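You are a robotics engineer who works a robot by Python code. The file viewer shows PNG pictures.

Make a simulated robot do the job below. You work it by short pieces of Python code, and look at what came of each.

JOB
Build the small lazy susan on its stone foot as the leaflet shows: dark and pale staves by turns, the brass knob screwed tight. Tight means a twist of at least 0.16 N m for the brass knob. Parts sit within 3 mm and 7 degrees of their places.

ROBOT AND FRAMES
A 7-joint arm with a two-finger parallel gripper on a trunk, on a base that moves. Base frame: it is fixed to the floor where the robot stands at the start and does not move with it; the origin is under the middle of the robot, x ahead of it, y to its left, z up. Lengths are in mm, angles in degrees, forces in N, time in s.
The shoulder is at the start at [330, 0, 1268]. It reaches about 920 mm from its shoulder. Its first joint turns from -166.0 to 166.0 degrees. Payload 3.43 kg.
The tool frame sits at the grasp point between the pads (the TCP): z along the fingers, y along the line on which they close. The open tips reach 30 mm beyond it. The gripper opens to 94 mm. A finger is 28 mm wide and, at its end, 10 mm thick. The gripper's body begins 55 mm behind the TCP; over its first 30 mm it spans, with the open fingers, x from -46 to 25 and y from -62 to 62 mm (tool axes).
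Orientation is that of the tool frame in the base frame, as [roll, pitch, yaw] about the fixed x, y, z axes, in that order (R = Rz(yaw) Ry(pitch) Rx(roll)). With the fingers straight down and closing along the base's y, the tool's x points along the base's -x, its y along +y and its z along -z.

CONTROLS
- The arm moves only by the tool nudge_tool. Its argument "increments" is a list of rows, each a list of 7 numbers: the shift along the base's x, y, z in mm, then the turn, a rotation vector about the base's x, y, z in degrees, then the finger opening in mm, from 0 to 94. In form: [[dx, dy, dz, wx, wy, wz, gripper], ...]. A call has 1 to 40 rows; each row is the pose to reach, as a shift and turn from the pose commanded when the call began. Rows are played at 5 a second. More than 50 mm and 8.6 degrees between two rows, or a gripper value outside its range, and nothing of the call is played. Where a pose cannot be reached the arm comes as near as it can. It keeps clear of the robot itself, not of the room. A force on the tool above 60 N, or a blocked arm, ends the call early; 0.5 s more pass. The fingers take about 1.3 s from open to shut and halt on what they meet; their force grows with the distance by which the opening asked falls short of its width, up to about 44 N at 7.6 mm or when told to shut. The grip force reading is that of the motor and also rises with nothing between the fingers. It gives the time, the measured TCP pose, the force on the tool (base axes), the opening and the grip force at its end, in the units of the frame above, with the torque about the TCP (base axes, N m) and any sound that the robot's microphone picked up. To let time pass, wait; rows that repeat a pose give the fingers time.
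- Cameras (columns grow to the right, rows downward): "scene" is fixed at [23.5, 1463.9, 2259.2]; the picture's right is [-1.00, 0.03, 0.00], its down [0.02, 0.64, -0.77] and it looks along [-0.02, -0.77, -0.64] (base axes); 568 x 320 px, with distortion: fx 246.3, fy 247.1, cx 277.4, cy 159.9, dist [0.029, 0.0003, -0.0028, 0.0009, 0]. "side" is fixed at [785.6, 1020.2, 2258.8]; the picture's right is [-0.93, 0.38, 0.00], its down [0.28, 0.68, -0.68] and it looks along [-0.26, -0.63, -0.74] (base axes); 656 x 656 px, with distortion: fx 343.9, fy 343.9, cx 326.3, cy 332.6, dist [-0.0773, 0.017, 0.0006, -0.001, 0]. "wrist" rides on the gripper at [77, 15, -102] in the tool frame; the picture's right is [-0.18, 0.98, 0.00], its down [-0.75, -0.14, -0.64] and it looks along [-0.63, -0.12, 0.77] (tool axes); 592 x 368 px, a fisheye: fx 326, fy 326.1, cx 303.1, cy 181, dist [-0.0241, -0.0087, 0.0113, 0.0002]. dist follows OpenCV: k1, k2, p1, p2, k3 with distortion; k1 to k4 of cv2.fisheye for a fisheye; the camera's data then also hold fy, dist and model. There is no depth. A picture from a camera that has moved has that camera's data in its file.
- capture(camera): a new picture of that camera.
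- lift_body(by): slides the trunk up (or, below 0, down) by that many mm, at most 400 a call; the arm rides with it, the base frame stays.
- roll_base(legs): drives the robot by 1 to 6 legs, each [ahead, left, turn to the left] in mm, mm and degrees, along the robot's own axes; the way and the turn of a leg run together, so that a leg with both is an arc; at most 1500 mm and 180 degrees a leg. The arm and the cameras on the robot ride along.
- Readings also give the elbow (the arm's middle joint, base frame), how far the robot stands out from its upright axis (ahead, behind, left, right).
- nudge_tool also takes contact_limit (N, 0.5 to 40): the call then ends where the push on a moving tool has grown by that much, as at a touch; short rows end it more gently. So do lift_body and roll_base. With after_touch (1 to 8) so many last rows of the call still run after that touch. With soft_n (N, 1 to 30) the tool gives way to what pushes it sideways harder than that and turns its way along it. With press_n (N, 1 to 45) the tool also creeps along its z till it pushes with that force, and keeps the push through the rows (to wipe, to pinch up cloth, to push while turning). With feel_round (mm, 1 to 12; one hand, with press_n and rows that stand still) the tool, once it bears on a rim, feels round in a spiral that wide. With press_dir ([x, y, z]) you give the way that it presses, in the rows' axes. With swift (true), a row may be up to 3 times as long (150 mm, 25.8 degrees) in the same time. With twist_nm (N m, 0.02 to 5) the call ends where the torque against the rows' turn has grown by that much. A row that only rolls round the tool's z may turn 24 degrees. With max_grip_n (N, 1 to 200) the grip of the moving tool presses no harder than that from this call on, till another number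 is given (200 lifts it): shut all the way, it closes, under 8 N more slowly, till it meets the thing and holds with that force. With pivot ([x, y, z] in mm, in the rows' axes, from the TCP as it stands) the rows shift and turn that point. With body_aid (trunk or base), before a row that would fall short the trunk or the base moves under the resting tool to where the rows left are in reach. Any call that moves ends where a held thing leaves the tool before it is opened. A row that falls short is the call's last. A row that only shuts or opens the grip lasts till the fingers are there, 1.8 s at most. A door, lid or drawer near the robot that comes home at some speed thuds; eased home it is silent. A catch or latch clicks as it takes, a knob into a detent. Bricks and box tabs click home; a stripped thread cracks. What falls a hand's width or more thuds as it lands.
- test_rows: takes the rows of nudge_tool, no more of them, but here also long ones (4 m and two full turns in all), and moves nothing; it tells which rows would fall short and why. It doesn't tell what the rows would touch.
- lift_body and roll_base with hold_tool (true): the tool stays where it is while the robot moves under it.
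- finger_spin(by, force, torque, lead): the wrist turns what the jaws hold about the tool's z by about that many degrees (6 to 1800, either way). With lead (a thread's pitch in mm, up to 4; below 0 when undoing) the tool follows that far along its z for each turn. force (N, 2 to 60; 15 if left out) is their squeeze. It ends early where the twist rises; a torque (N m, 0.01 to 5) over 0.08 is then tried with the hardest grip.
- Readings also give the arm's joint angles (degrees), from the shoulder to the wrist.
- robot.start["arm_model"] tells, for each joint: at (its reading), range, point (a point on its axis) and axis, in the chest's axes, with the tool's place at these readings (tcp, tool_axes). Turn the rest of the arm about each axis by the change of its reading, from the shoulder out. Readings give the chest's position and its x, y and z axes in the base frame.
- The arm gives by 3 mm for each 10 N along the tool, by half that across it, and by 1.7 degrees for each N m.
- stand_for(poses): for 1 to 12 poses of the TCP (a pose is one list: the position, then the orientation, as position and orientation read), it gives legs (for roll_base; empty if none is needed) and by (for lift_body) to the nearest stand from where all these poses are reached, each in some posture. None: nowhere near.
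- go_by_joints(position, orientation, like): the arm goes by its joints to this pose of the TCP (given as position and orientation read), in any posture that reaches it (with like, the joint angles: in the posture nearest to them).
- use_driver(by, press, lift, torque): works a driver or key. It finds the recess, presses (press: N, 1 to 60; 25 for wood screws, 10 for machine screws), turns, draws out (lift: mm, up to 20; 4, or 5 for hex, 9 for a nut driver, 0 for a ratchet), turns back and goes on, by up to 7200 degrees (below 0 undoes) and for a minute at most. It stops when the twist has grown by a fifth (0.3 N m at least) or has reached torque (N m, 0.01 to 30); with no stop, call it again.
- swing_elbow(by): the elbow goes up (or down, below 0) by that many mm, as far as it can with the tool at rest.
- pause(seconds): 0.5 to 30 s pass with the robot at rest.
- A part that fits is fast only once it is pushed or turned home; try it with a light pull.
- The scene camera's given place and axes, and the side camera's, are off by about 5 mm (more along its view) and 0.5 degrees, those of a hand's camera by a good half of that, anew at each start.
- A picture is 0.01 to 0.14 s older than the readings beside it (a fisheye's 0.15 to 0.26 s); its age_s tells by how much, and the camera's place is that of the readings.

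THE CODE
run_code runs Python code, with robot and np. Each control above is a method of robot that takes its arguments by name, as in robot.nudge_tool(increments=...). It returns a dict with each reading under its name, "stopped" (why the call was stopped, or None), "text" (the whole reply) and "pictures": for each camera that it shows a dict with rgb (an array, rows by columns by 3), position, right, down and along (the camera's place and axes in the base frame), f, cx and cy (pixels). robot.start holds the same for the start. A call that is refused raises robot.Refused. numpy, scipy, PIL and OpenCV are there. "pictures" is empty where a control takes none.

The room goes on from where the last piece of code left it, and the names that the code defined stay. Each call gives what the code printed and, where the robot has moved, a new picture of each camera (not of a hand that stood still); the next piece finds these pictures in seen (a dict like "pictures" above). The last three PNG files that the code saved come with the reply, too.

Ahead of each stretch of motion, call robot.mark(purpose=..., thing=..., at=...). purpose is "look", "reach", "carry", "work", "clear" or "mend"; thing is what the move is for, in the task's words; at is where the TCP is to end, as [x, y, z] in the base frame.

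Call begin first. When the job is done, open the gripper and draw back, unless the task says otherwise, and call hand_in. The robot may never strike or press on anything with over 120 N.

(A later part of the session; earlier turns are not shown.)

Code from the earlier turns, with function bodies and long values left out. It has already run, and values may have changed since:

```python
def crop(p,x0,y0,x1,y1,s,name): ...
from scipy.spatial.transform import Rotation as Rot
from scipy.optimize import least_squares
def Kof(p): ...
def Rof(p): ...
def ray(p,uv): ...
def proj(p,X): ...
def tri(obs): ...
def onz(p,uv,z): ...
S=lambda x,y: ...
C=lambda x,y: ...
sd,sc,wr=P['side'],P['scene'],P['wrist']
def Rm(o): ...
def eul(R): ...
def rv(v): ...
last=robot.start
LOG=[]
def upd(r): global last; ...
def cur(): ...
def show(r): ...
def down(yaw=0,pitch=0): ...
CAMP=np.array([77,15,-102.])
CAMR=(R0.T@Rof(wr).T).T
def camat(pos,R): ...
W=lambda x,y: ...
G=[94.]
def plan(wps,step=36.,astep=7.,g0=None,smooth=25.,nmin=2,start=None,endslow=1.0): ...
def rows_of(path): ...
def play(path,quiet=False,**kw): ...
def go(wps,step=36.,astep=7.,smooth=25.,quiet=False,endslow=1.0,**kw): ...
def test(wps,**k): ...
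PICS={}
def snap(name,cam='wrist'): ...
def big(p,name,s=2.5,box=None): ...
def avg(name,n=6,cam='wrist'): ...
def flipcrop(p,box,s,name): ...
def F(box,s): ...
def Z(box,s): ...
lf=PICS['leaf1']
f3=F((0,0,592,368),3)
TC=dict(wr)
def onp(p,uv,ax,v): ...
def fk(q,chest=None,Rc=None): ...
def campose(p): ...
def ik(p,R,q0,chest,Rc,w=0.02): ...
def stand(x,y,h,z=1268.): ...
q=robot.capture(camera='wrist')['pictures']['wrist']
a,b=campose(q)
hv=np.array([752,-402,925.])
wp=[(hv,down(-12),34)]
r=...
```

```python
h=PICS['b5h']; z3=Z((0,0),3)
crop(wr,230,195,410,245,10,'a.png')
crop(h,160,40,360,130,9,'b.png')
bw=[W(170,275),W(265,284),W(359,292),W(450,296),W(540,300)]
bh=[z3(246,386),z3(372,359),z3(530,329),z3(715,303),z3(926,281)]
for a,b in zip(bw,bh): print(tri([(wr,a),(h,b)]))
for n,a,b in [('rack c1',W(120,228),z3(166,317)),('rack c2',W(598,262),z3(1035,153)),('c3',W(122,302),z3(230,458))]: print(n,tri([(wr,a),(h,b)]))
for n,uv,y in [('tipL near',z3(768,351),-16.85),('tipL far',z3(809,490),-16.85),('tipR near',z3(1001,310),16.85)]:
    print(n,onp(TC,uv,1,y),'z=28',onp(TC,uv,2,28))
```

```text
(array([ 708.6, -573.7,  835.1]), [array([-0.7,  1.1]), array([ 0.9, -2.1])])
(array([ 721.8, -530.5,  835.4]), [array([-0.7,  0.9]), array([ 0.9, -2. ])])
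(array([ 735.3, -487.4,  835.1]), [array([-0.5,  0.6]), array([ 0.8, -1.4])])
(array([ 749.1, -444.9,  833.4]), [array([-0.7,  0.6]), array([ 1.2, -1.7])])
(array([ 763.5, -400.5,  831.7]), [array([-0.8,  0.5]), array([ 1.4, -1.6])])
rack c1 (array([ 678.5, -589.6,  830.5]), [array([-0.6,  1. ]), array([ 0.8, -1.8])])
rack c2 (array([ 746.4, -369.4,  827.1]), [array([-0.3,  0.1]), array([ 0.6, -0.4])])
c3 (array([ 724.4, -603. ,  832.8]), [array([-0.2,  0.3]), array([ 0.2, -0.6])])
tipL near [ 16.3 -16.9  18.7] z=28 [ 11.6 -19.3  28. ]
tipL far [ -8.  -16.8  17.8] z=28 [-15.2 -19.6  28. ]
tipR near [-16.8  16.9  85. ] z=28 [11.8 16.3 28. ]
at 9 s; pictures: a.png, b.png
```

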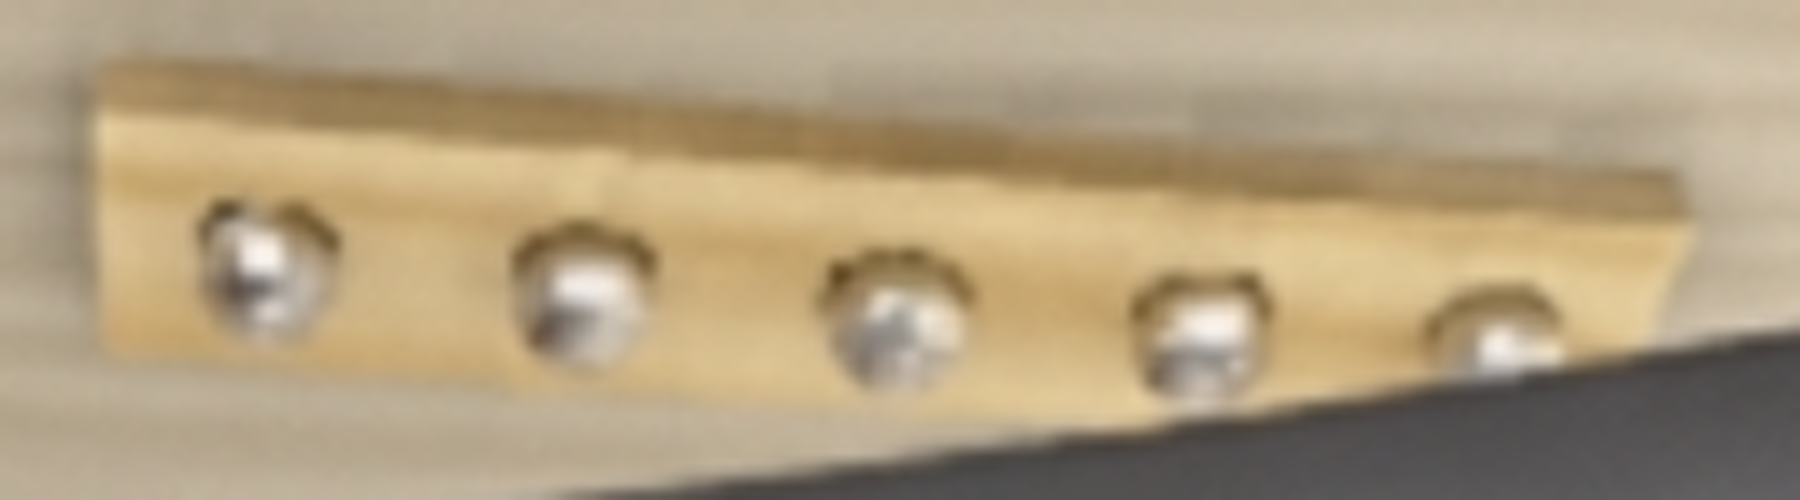

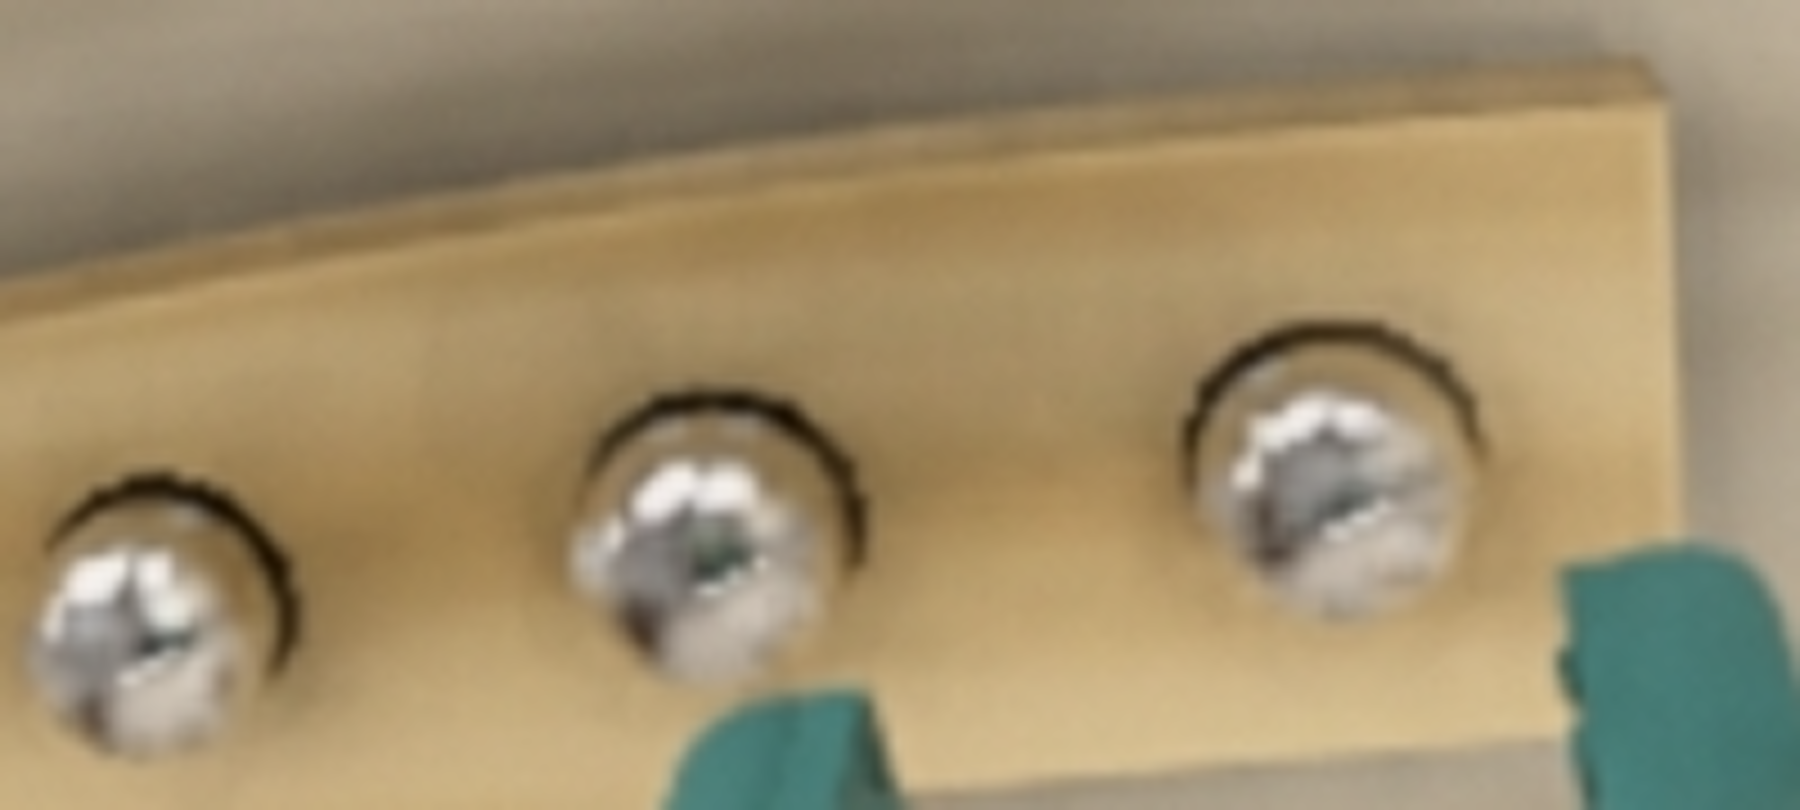

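```python
PICS['w0']=dict(wr,tcp=(np.array(robot.start['position']),Rm(robot.start['orientation'])))
PICS['side']=sd; PICS['scene']=sc
zA=Z((230,195),10); zB=Z((160,40),9)
OBS={}
def ob(n,*l): OBS.setdefault(n,[]).extend([(a,np.array(b,float)) for a,b in l])
ob('b1',('w0',zA(268,277)),('b5h',z3(246,386)),('side',S(597,145)))
ob('b2',('w0',zA(585,303)),('b5h',z3(372,359)))
ob('b3',('w0',zA(897,327)),('b5h',zB(150,630)),('side',S(590,198)))
ob('b4',('w0',zA(1203,343)),('b5h',zB(705,556)))
ob('b5',('b5h',zB(1335,485)),('w0',zA(1498,356)))
ob('rc1',('w0',zA(97,112)),('b5h',z3(166,317)))
ob('rc2',('w0',zA(1692,226)),('b5h',zB(1668,100)))
ob('rc3',('w0',zA(102,355)),('b5h',z3(230,458)))
f=F((470,0,592,110),9)
ob('plc',('leaf1',f(490,343)),('side',S(247,849)),('scene',C(268,550)))
ob('lfBR',('leaf1',f3(1410,1022)),('side',S(396,333)),('scene',C(592,269)))
ob('tabBR',('leaf1',f3(1703,677)),('side',S(212,122)))
ob('tabFR',('w0',(106,110)),('side',S(725,37)))
for k in ('knob','h1','h2','h3','h4','h5','lfTL','lfTR','lfBL'):
    a,b=pts_[k] if 'pts_' in globals() else {'knob':(S(695,326),C(777,319)),'h1':(S(590,498),C(628,404)),'h2':(S(647,549),C(640,443)),'h3':(S(597,622),C(577,478)),'h4':(S(506,611),C(528,457)),'h5':(S(505,536),C(562,411)),'lfTL':(S(124,541),C(257,314)),'lfTR':(S(174,189),C(441,128)),'lfBL':(S(392,662),C(446,470))}[k]
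    ob(k,('side',a),('scene',b))
ob('h1',('w0',W(1071,282))); ob('h5',('w0',W(1038,365))); ob('h4',('w0',W(1115,350)))
za=Z((60,80),4); zb=Z((370,60),4)
# symmetric gripper features: (left uv, right uv)
SYM=[(za(233,713),zb(433,625)),(za(270,808),zb(360,758)),(za(502,806),zb(36,814))]
TIPS=[(za(552,198),1,-46.95),(za(624,368),-1,-46.95),(zb(117,140),1,46.95),(zb(120,335),-1,46.95),(z3(768,351),1,-16.85),(z3(809,490),-1,-16.85),(zB(1560,572),1,16.85)]
def toolcam(m):
    c=dict(wr); c['position']=CAMP+m[:3]; c['right'],c['down'],c['along']=CAMR@rv(m[3:6]).T; return c
def basepose(p):
    a,Ra=campose(p)
    if 'tcp' not in p: return a,Ra
    b,Rb=p['tcp']; w=Rot.from_matrix(Rb@Ra.T).as_rotvec(degrees=True)
    return (a+b)/2,rv(w/2)@Ra
def wcam(pos,R,m=None):
    c=toolcam(M if m is None else m); c['position']=pos+R@c['position']
    for k in('right','down','along'): c[k]=R@c[k]
    return c
def fcam(p,d):
    c=dict(p); c['position']=p['position']+d[:3]
    for k in('right','down','along'): c[k]=rv(d[3:6])@p[k]
    return c
M=np.zeros(6); CAM={}; X3={}
def BA(extra=None,verbose=True,sp=0.7,sr=0.07):
    global M
    names=sorted({a for l in OBS.values() for a,_ in l}); pn=[k for k in OBS if len(OBS[k])>1]
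    bp={n:basepose(PICS[n]) for n in names if PICS[n]['model']=='fisheye'}
    X0=np.array([X3[k] if k in X3 else tri([(PICS[a],b) for a,b in OBS[k]])[0] for k in pn])
    ng=3*len(SYM)+3
    g0=np.r_[[25,43.5,-59,25,37,-66.5,25,20,-66.5],13.3,28,0.5]
    by={n:([i for i,k in enumerate(pn) for a,_ in OBS[k] if a==n],np.array([b for k in pn for a,b in OBS[k] if a==n])) for n in names}
    def cams(x):
        m=x[:6]; o={}
        for i,n in enumerate(names):
            d=x[6+ng+6*i:12+ng+6*i]
            o[n]=wcam(bp[n][0]+d[:3],rv(d[3:])@bp[n][1],m) if n in bp else fcam(PICS[n],d)
        return o
    def res(x):
        m=x[:6]; g=x[6:6+ng]; X=x[6+ng+6*len(names):].reshape(-1,3); tc=toolcam(m); cs=cams(x)
        r=[m[:3]/2.,m[3:]/.25]
        for i,(l,rr) in enumerate(SYM):
            a=g[3*i:3*i+3]; r+=[(proj(tc,a*[1,-1,1])-l)/.5,(proj(tc,a)-rr)/.5,[(a[0]-25)/1.]]
        hw,tz,ey=g[-3:]; r.append([(hw-13.5)/.7,(tz-28.5)/1.5,(ey-.3)/.7])
        for uv,sx,y in TIPS: r.append((proj(tc,[sx*hw,y+np.sign(y)*ey,tz])-uv)/.8)
        for i,n in enumerate(names):
            d=x[6+ng+6*i:12+ng+6*i]
            r+=[d[:3]/sp,d[3:]/sr] if n in bp else [d[:3]/5.,d[3:]/.5]
            if len(by[n][0]): r.append(((proj(cs[n],X[by[n][0]])-by[n][1])/(.5 if n in bp else .4)).ravel())
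        if extra: r.append(extra(dict(zip(pn,X))))
        return np.concatenate([np.ravel(a) for a in r])
    x0=np.r_[M,g0,np.zeros(6*len(names)),X0.ravel()]
    s=least_squares(res,x0,loss='soft_l1',f_scale=2.,max_nfev=30)
    M=s.x[:6]; CAM.update(cams(s.x)); X3.update(zip(pn,s.x[6+ng+6*len(names):].reshape(-1,3)))
    print('M',np.round(M,2).tolist(),'g',s.x[6:6+ng],'cost',round(s.cost,1),len(s.fun)-len(s.x))
    for i,n in enumerate(names): print(' ',n,np.round(s.x[6+ng+6*i:12+ng+6*i],2).tolist())
    if verbose:
        for k in pn: print(k,X3[k],[(a,np.round(proj(CAM[a],X3[k])-b,1).tolist()) for a,b in OBS[k]])
def ex(X):
    r=[]
    for grp,s in ((['b1','b2','b3','b4','b5'],.2),(['rc1','rc2','rc3'],.3),(['h1','h2','h3','h4','h5'],.3)):
        z=np.array([X[k][2] for k in grp]); r+=list((z-z.mean())/s)
    r.append((X['tabBR'][2]-X['tabFR'][2])/2)
    return np.array(r)
BA(ex)
```

```text
M [3.0, 1.0, -0.72, -0.21, -0.17, -0.05] g [ 23.9  46.9 -56.6  25.   38.9 -65.4  25.   21.3 -65.3  13.5  28.4   1. ] cost 23.0 69
  b5h [-0.36, 0.23, -0.44, 0.01, 0.0, -0.0]
  leaf1 [-0.22, -0.09, -0.05, -0.01, 0.02, 0.01]
  scene [-0.2, -0.44, 1.51, 0.07, -0.27, -0.43]
  side [0.49, 2.77, 1.52, 0.0, -0.14, -0.17]
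  w0 [0.61, -0.18, 0.44, 0.01, -0.04, -0.02]
b1 [ 707.4 -570.3  837.7] [('w0', [0.0, 0.1]), ('b5h', [-0.0, -0.1]), ('side', [-0.6, -0.3])]
b2 [ 720.6 -527.4  837.8] [('w0', [-0.2, 0.0]), ('b5h', [0.1, -0.1])]
b3 [ 733.7 -484.3  837.7] [('w0', [0.1, -0.2]), ('b5h', [0.0, 0.0]), ('side', [-0.4, -0.4])]
b4 [ 747.1 -441.8  837.7] [('w0', [-0.3, 0.2]), ('b5h', [0.1, -0.1])]
b5 [ 760.1 -398.1  837.7] [('b5h', [0.0, -0.1]), ('w0', [-0.1, 0.3])]
rc1 [ 677.4 -586.9  832.1] [('w0', [0.1, 0.4]), ('b5h', [-0.1, -0.1])]
rc2 [ 743.4 -366.8  832.1] [('w0', [0.5, -0.2]), ('b5h', [-0.2, 0.1])]
rc3 [ 723.6 -601.6  832.2] [('w0', [0.0, -0.8]), ('b5h', [0.1, 0.3])]
plc [1182.3  207.7  864.8] [('leaf1', [0.2, -0.3]), ('side', [-0.2, -0.2]), ('scene', [-0.3, -0.3])]
lfBR [ 977.9 -373.3  817.6] [('leaf1', [-0.1, 0.2]), ('side', [0.2, 0.3]), ('scene', [0.1, 1.2])]
tabBR [1147.2 -817.9  819.8] [('leaf1', [-0.1, -0.2]), ('side', [-0.2, 0.0])]
tabFR [ 496.5 -720.3  818.8] [('w0', [-0.0, 0.3]), ('side', [1.3, 0.1])]
knob [ 667.7 -249.3  827.4] [('side', [-0.0, 0.1]), ('scene', [0.1, -0.1])]
h1 [824.1 -48.5 850.4] [('side', [0.2, 0.2]), ('scene', [0.1, -0.2]), ('w0', [-0.1, 0.1])]
h2 [786.7  30.  850.4] [('side', [-0.0, 0.0]), ('scene', [0.1, 0.0])]
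h3 [850.4  91.7 850.4] [('side', [-0.1, 0.0]), ('scene', [0.1, 0.1])]
h4 [927.2  48.8 850.4] [('side', [0.2, 0.2]), ('scene', [0.0, -0.1]), ('w0', [-0.1, 0.2])]
h5 [912.2 -37.3 850.4] [('side', [0.1, -0.0]), ('scene', [-0.2, -0.1]), ('w0', [-0.0, -0.0])]
lfTL [1191.3   18.6 1078.1] [('side', [0.0, -0.1]), ('scene', [-0.1, 0.2])]
lfTR [1124.6 -397.9 1079.1] [('side', [-0.0, 0.1]), ('scene', [0.1, -0.2])]
lfBL [1042.6   45.7  826.4] [('side', [0.0, -0.0]), ('scene', [-0.0, 0.0])]
at 9 s; pictures: none, as the robot has not moved
```

```python
EST=list(basepose(PICS['b5h'])); EST[0]=EST[0]+[-.36,.23,-.44]
def cur(): return EST[0].copy(),EST[1].copy()
def rd(r=None):
    r=r or last; return np.array(r['position'],float),Rm(r['orientation'])
def blend(A,B,k):
    w=Rot.from_matrix(B[1]@A[1].T).as_rotvec(degrees=True)
    return [A[0]+k*(B[0]-A[0]),rv(k*w)@A[1]]
def resync(): EST[:]=list(rd())
def playrows(rows,quiet=False,k=0.35,**kw):
    p0,R0=cur()
    r=upd(robot.nudge_tool(increments=[list(map(float,x)) for x in rows],**kw)); G[0]=rows[-1][6]
    pred=[p0+np.array(rows[-1][:3]),rv(rows[-1][3:6])@R0]
    dv=rd()[0]-pred[0]
    if r['stopped'] or np.linalg.norm(dv)>4 or any(x in kw for x in('press_n','soft_n','pivot')): resync()
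    else: EST[:]=blend(pred,rd(),k)
    LOG.append((r['t'],pred[0],rd()[0]))
    if not quiet: show(r); print('  read-pred',dv)
    return r
def play(path,quiet=False,**kw):
    rows=rows_of(path); assert len(rows)<=40,len(rows)
    return playrows(rows,quiet,**kw)
def snap(name,cam='wrist'):
    p=dict(robot.capture(camera=cam)['pictures'][cam])
    if cam=='wrist':
        p['tcp']=cur(); a=campose(p); p['cp']=a
        CAM[name]=wcam(*basepose(p))
    else: CAM[name]=CAM[cam]
    PICS[name]=p; return p
B=[X3['b%d'%i].copy() for i in range(1,6)]
Rb=down(-12)
robot.mark(purpose='reach',thing='steel ball',at=[760,-398,862])
go([(B[4]+[0,0,45],Rb,32),(B[4]+[0,0,30],Rb,32)],step=25,smooth=12)
r=playrows([[0,0,-1.5*i,0,0,0,32] for i in range(1,9)],contact_limit=3)
p=snap('b5c'); print(p['cp'][0]); big(p,'a.png',5,(180,60,420,250))
```

```text
{'t': 10.4, 'position': [759.2, -398.9, 867.8], 'orientation': [-179.9, 0.0, 168.1], 'wrist_force': [-0.4, 0.0, -0.7], 'wrist_torque': [0.01, 0.01, 0.0], 'grip_width': 32.3, 'grasp_force': 0.0, 'joint angles': [-90.6, -49.8, 87.8, 111.3, 51.2, -102.0, 30.4], 'elbow': [418.1, -413.1, 1027.0], 'stopped': None}
  > joints allow a turn about the tool's z of: [150.0, -210.0]
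  read-pred [-0.9 -0.8  0.1]
{'t': 12.2, 'position': [759.4, -399.0, 861.5], 'orientation': [180.0, 0.0, 168.1], 'wrist_force': [0.0, 0.5, 1.4], 'wrist_torque': [0.05, 0.01, 0.0], 'grip_width': 32.3, 'grasp_force': 0.1, 'joint angles': [-90.4, -49.4, 87.2, 110.8, 50.7, -101.4, 30.1], 'elbow': [420.3, -409.9, 1026.2], 'stopped': "stopped in row 6: the force on the tool changed by as much as was asked; the commanded pose now lies on the row's line, as far along as the tool got"}
  > joints allow a turn about the tool's z of: [150.0, -210.0]
  > stopped in row 6: the force on the tool changed by as much as was asked; the commanded pose now lies on the row's line, as far along as the tool got
  read-pred [-0.4 -0.6  5.7]
[ 759.5 -401.   862.5]
at 12 s; pictures: scene, wrist, side, a.png
```

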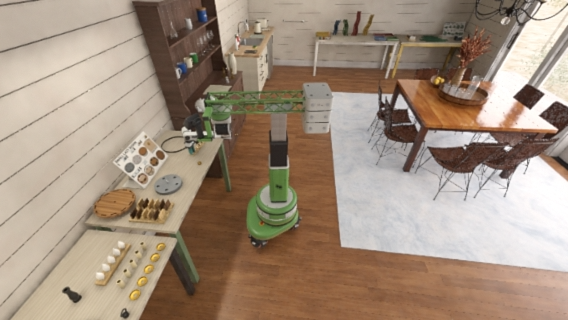

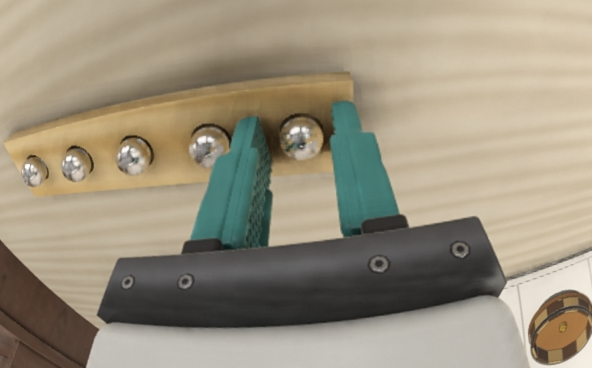

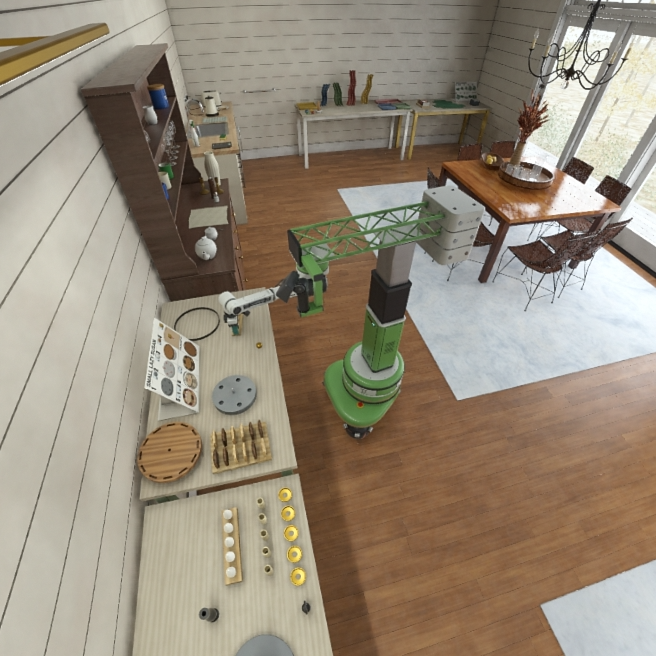

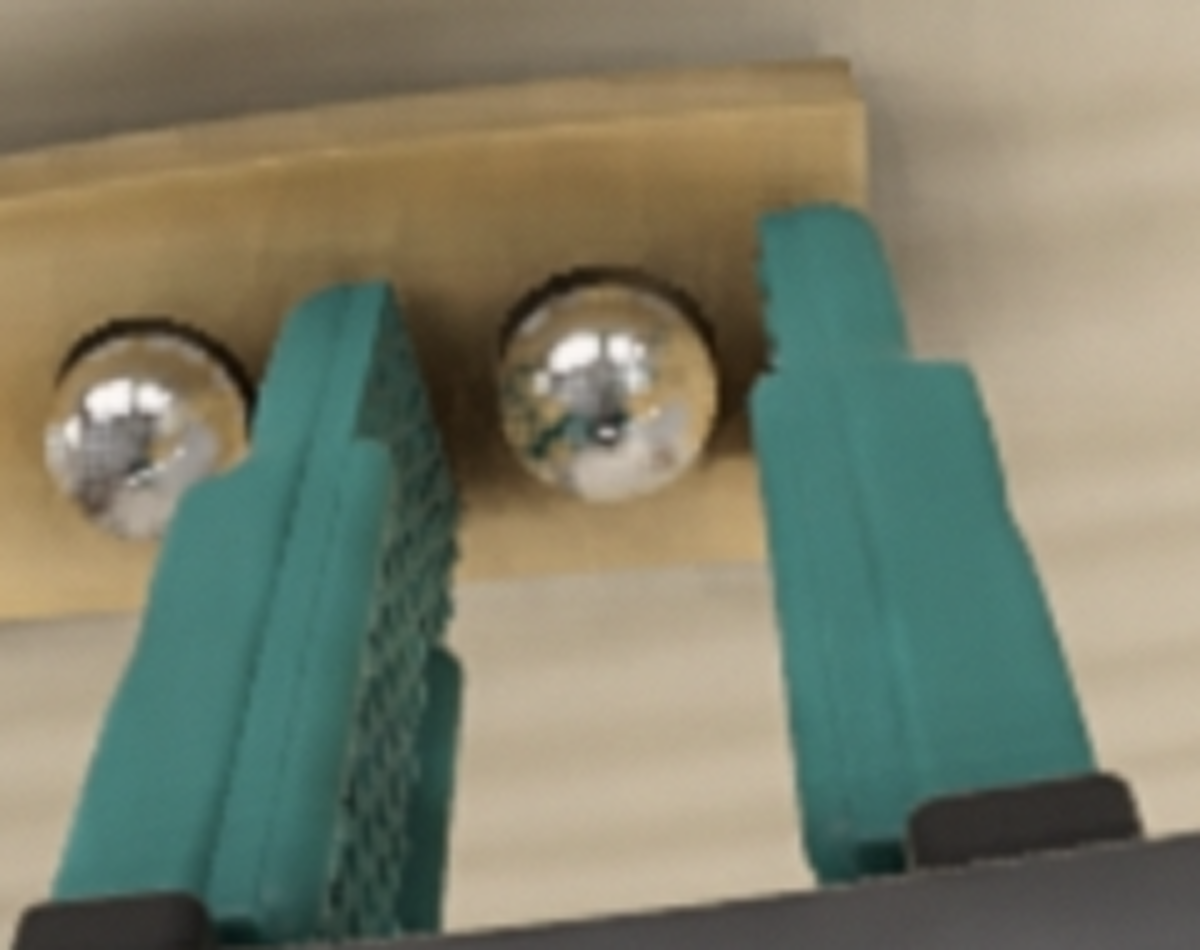

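```python
tc=toolcam(M)
zz=Z((180,60),5)
bt=onp(tc,zz(608,390),2,24); print('ball in tool',bt)
ob('b5',('b5c',zz(608,390))); ob('b4',('b5c',zz(150,436))); ob('rc2',('b5c',zz(865,98)))
p0,R0=cur(); d=R0@np.array([0,bt[1],0])
r=playrows([[d[0],d[1],.8,0,0,0,28],[d[0],d[1],.8,0,0,0,0]],max_grip_n=15)
if 16<r['grip_width']<22:
    H=X3['h1']
    robot.mark(purpose='carry',thing='steel ball',at=[H[0],H[1],882])
    p0,R0=cur()
    r=go([(p0+[0,0,45],R0,0),(p0+[15,70,68],R0,0),([H[0]-5,H[1]-25,930],Rb,0),([H[0],H[1],915],Rb,0)],endslow=1.5)
    p=snap('h1h'); print(p['cp'][0]); big(p,'a.png',3)
```

```text
ball in tool [ 1.   0.8 24. ]
{'t': 13.8, 'position': [758.8, -397.9, 862.9], 'orientation': [180.0, 0.0, 168.1], 'wrist_force': [0.2, -0.1, -0.7], 'wrist_torque': [0.01, 0.02, 0.02], 'grip_width': 18.5, 'grasp_force': 13.1, 'joint angles': [-90.5, -49.4, 87.2, 111.0, 50.7, -101.5, 30.2], 'elbow': [420.3, -409.9, 1026.2], 'stopped': None}
  > joints allow a turn about the tool's z of: [150.0, -210.0]
  read-pred [-0.8  0.3  0.6]
{'t': 17.2, 'position': [824.7, -48.4, 914.5], 'orientation': [180.0, 0.0, 168.1], 'wrist_force': [-0.9, 0.0, 0.5], 'wrist_torque': [-0.01, 0.01, -0.02], 'grip_width': 18.5, 'grasp_force': 12.5, 'joint angles': [-135.9, -51.3, 91.5, 118.1, 55.3, -108.2, 79.6], 'elbow': [614.8, -311.2, 1036.7], 'stopped': None}
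  > joints allow a turn about the tool's z of: [90.0, -260.0]
  read-pred [ 0.6  0.1 -0.5]
[824.2 -47.9 916.4]
at 17 s; pictures: scene, wrist, side, a.png
```

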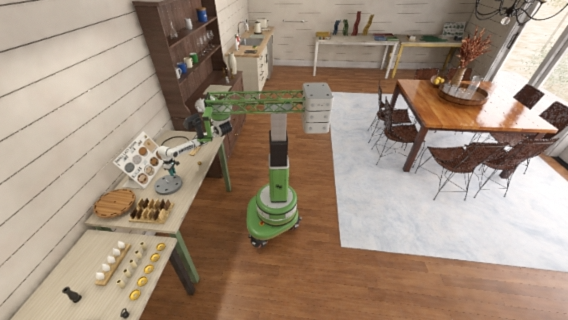

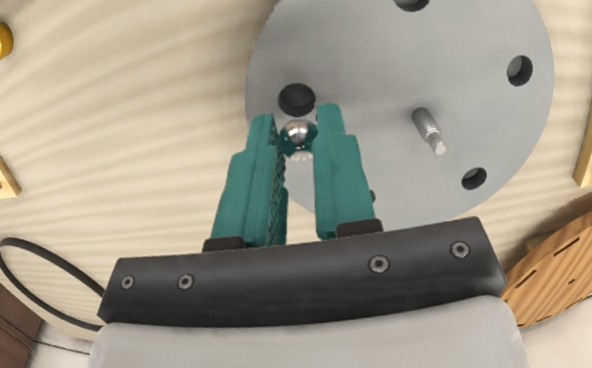

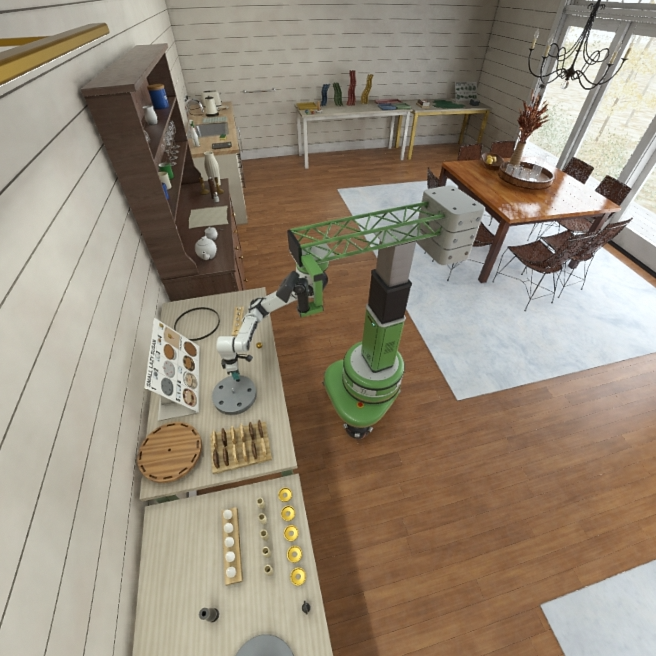

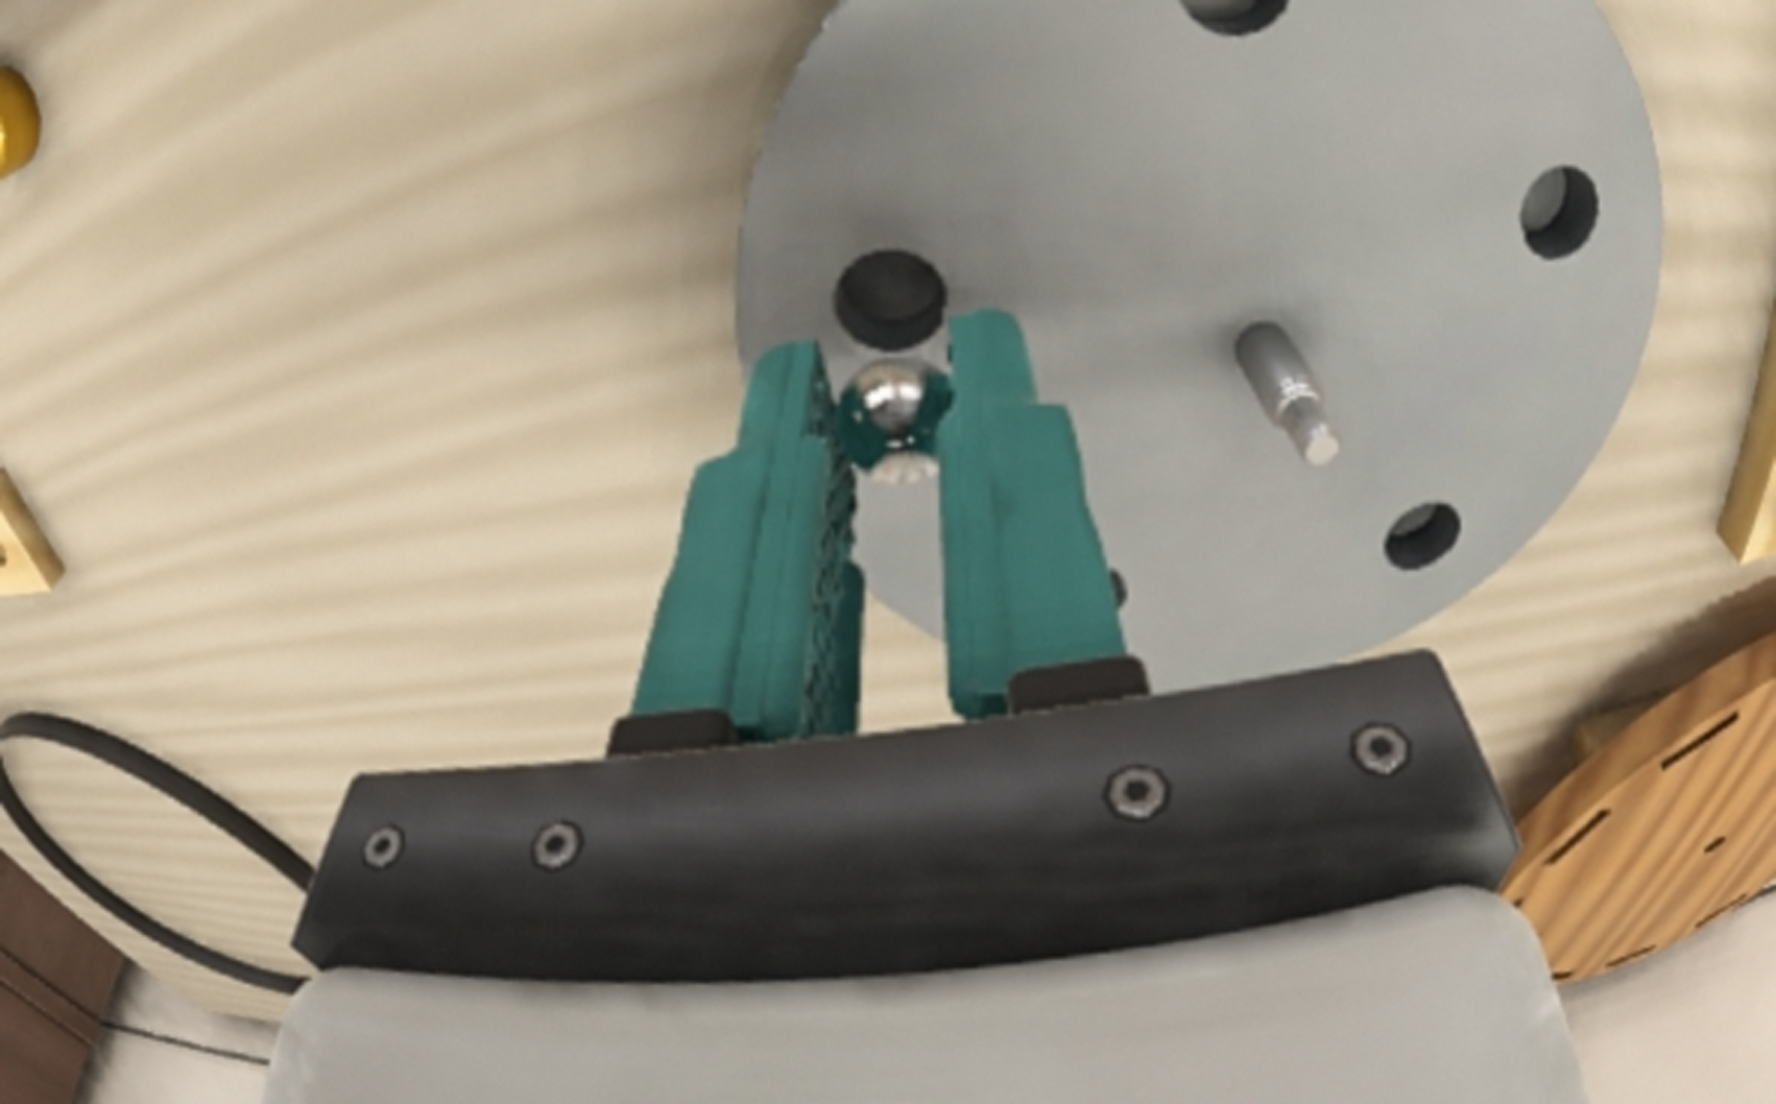

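```python
ob('h1',('h1h',z3(890,299))); ob('h3',('h1h',z3(1559,212))); ob('h4',('h1h',z3(1422,536))); ob('plc',('h1h',z3(1715,845)))
ob('stud',('h1h',z3(1321,447)),('side',S(563,541)),('scene',C(577,415)),('w0',W(1143,334)))
def ex(X):
    r=[]
    for grp,s in ((['b1','b2','b3','b4','b5'],.2),(['rc1','rc2','rc3'],.3),(['h1','h2','h3','h4','h5'],.3)):
        z=np.array([X[k][2] for k in grp]); r+=list((z-z.mean())/s)
    r.append((X['tabBR'][2]-X['tabFR'][2])/2)
    Hh=np.array([X['h%d'%i][:2] for i in range(1,6)]); c=Hh.mean(0); zc=(Hh-c)@[1,1j]
    a=np.mean(zc*np.exp(1j*np.radians(72)*np.arange(5))); e=zc-a*np.exp(-1j*np.radians(72)*np.arange(5))
    r+=list(e.real/.2)+list(e.imag/.2)+list((X['stud'][:2]-c)/.3)
    r.append((X['rc2'][2]-831.8)/.7)
    return np.array(r)
BA(ex)
c=CAM['h1h']; tc=toolcam(M)
print('ball in tool',onp(tc,z3(896,420),2,24.8))
print('pocket in tool',onp(tc,z3(890,299),2,basepose(PICS['h1h'])[0][2]-X3['h1'][2]))
zt=X3['h1'][2]
print('pocket dia',np.linalg.norm(onz(c,z3(835,299),zt)-onz(c,z3(946,297),zt)))
ctr=np.mean([X3['h%d'%i] for i in range(1,6)],0); print(ctr,np.linalg.norm(X3['h1']-ctr))
for uv in [(738,300),(760,150),(1661,220),(1600,440),(1410,630),(900,612)]: print(np.linalg.norm(onz(c,z3(*uv),zt)-ctr),end=' ')
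crop(PICS['h1h'],390,90,480,170,12,'a.png')
```

```text
M [2.82, 1.01, -1.17, -0.23, -0.08, -0.02] g [ 23.9  46.8 -57.   25.   38.8 -65.8  24.9  21.3 -65.7  13.5  28.2   1. ] cost 33.0 101
  b5c [0.28, 0.57, 0.64, -0.0, 0.0, -0.0]
  b5h [-0.53, -0.13, -0.98, 0.0, 0.01, -0.0]
  h1h [0.21, -0.18, -0.27, -0.01, -0.0, -0.03]
  leaf1 [-0.44, 0.14, 0.01, -0.01, 0.02, 0.04]
  scene [-0.78, -0.26, 1.57, 0.07, -0.22, -0.43]
  side [0.39, 1.82, 1.69, 0.02, -0.07, -0.12]
  w0 [0.46, -0.39, 0.42, 0.02, -0.03, -0.03]
b1 [ 707.1 -570.7  837.3] [('w0', [0.0, 0.1]), ('b5h', [0.0, -0.1]), ('side', [-0.6, -0.3])]
b2 [ 720.3 -527.9  837.4] [('w0', [-0.2, 0.0]), ('b5h', [0.1, -0.1])]
b3 [ 733.4 -484.7  837.4] [('w0', [0.1, -0.2]), ('b5h', [0.0, 0.0]), ('side', [-0.5, -0.4])]
b4 [ 746.9 -441.9  837.3] [('w0', [-0.1, 0.2]), ('b5h', [0.5, -0.3]), ('b5c', [-0.3, 0.2])]
b5 [ 759.8 -398.7  837.3] [('b5h', [-0.3, -0.1]), ('w0', [-0.2, 0.3]), ('b5c', [0.3, -0.1])]
rc1 [ 677.  -587.2  831.7] [('w0', [0.1, 0.4]), ('b5h', [-0.1, -0.1])]
rc2 [ 743.2 -367.2  831.8] [('w0', [0.4, -0.2]), ('b5h', [-0.4, 0.2]), ('b5c', [0.2, -0.0])]
rc3 [ 723.2 -602.   831.9] [('w0', [0.0, -0.8]), ('b5h', [0.1, 0.3])]
plc [1180.8  208.5  865.1] [('leaf1', [0.6, -0.4]), ('side', [-0.2, -0.1]), ('scene', [-0.4, -0.3]), ('h1h', [-0.3, 0.1])]
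lfBR [ 977.  -372.7  817.8] [('leaf1', [-0.1, 0.2]), ('side', [0.2, 0.3]), ('scene', [0.0, 1.2])]
tabBR [1146.8 -817.9  819.1] [('leaf1', [-0.1, -0.2]), ('side', [-0.2, 0.0])]
tabFR [ 496.  -721.1  818.2] [('w0', [-0.0, 0.3]), ('side', [1.3, 0.1])]
knob [ 666.9 -251.4  825.6] [('side', [-0.0, 0.1]), ('scene', [0.1, -0.2])]
h1 [823.  -50.  850.2] [('side', [0.2, 0.1]), ('scene', [0.1, -0.3]), ('w0', [-0.4, -0.2]), ('h1h', [0.1, 0.2])]
h2 [785.   29.8 850.2] [('side', [0.1, 0.0]), ('scene', [0.1, -0.0])]
h3 [849.1  90.7 850.1] [('side', [-0.0, -0.1]), ('scene', [0.1, -0.0]), ('h1h', [0.1, 0.1])]
h4 [926.9  48.5 850.2] [('side', [0.1, 0.2]), ('scene', [-0.1, -0.1]), ('w0', [0.0, 0.1]), ('h1h', [-0.1, -0.0])]
h5 [910.8 -38.5 850.2] [('side', [0.2, -0.2]), ('scene', [-0.2, -0.2]), ('w0', [-0.1, -0.3])]
lfTL [1191.1   17.4 1076.3] [('side', [0.0, -0.1]), ('scene', [-0.1, 0.2])]
lfTR [1124.8 -400.  1077. ] [('side', [-0.0, 0.1]), ('scene', [0.1, -0.2])]
lfBL [1041.8   44.6  824.7] [('side', [0.0, -0.0]), ('scene', [-0.0, 0.0])]
stud [859.   16.1 886.6] [('h1h', [-0.1, -0.3]), ('side', [-0.2, 0.1]), ('scene', [0.4, 0.4]), ('w0', [0.4, 1.5])]
ball in tool [-0.5 -0.8 24.8]
pocket in tool [ 1.1 -2.  65.5]
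pocket dia 21.018768659900005
[859.   16.1 850.2] 75.28064692137193
104.33353472619507 104.9482996654837 104.93210918738511 103.96605045362237 105.77698271167412 104.10207852730605
at 17 s; pictures: a.png
```

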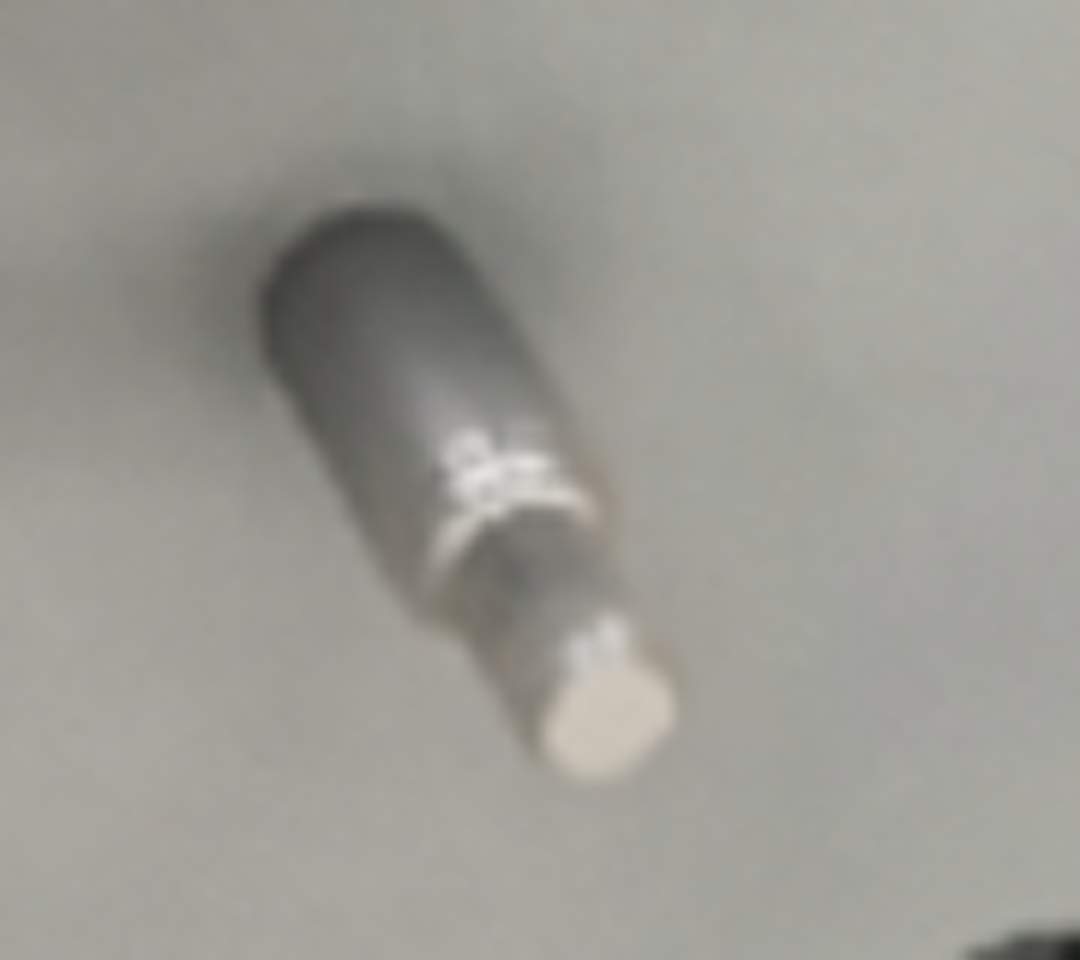

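```python
HP={i:X3['h%d'%i].copy() for i in range(1,6)}; B=[X3['b%d'%i].copy() for i in range(1,6)]
p0,R0=cur()
tgt=p0+R0@np.array([1.5,-1.3,34.3]); print(tgt)
r=go([(tgt,Rb,0)],step=14,endslow=1.3)
p=snap('h1d'); print(p['cp'][0]); big(p,'a.png',5,(180,60,420,250))
def fetch_ball(i,via=None):
    robot.mark(purpose='clear',thing='steel ball',at=(cur()[0]+[0,0,45]).tolist())
    playrows([[0,0,0,0,0,0,29]],quiet=True)
    p0,R0=cur(); b=B[i]; t=np.array([b[0],b[1],862.9])
    robot.mark(purpose='reach',thing='steel ball',at=t.tolist())
    u=(t-p0)[:2]; u/=np.linalg.norm(u)
    w=[(np.r_[p0[:2],922],Rb,30),(np.r_[p0[:2]+u*35,938],Rb,32),(np.r_[t[:2]-u*45,925],Rb,32),(np.r_[t[:2],897],Rb,32),(t,Rb,32)]
    r=go(w,step=42,smooth=20,endslow=1.7,quiet=True)
    print('at ball',r['position'],r['wrist_force'],r['stopped'])
    snap('b%dc'%(i+1))
    if r['stopped'] or abs(r['wrist_force'][2])>8: return False
    r=playrows([[0,0,0,0,0,0,0]],quiet=True); print(' grip',r['grip_width'],r['grasp_force'],r['wrist_force'])
    return 17<r['grip_width']<20.5
def put_ball(k):
    p0,R0=cur(); H=HP[k]; t=np.array([H[0],H[1],881.5])
    robot.mark(purpose='carry',thing='steel ball',at=t.tolist())
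    u=(t-p0)[:2]; u/=np.linalg.norm(u)
    w=[(np.r_[p0[:2],897],Rb,0),(np.r_[p0[:2]+u*45,928],Rb,0),(np.r_[t[:2]-u*35,942],Rb,0),(np.r_[t[:2],922],Rb,0),(t,Rb,0)]
    r=go(w,step=42,smooth=20,endslow=1.9,quiet=True)
    print('at pocket',t,r['position'],r['wrist_force'],r['grip_width'],r['stopped'],r['joint angles'],r['elbow'])
    snap('h%dd'%k)
    return not r['stopped'] and abs(r['wrist_force'][2])<8 and 17<r['grip_width']<20.5
if not r['stopped'] and abs(r['wrist_force'][2])<6:
    if fetch_ball(3):
        big(PICS['b4c'],'b.png',5,(180,60,420,250))
        put_ball(5); big(PICS['h5d'],'c.png',3)
```

```text
[822.6 -49.4 880.5]
{'t': 18.7, 'position': [822.8, -49.2, 880.5], 'orientation': [180.0, 0.0, 168.1], 'wrist_force': [0.2, 0.4, -0.4], 'wrist_torque': [0.04, 0.0, -0.02], 'grip_width': 18.5, 'grasp_force': 12.8, 'joint angles': [-134.4, -49.3, 87.6, 115.5, 51.6, -104.7, 77.5], 'elbow': [603.3, -305.7, 1024.3], 'stopped': None}
  > joints allow a turn about the tool's z of: [100.0, -260.0]
  read-pred [ 0.2  0.2 -0. ]
[822.  -49.2 880.5]
at ball [747.4, -440.7, 863.3] [-0.5, -0.8, 0.2] None
 grip 18.8 12.4 [0.9, -0.5, 0.1]
at pocket [910.8 -38.5 881.5] [909.5, -39.6, 881.9] [-0.2, 0.2, -0.6] 18.8 None [-146.1, -56.7, 94.0, 96.6, 57.3, -96.9, 71.6] [661.2, -272.9, 1068.7]
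at 29 s; pictures: scene, wrist, side, a.png, b.png, c.png
```

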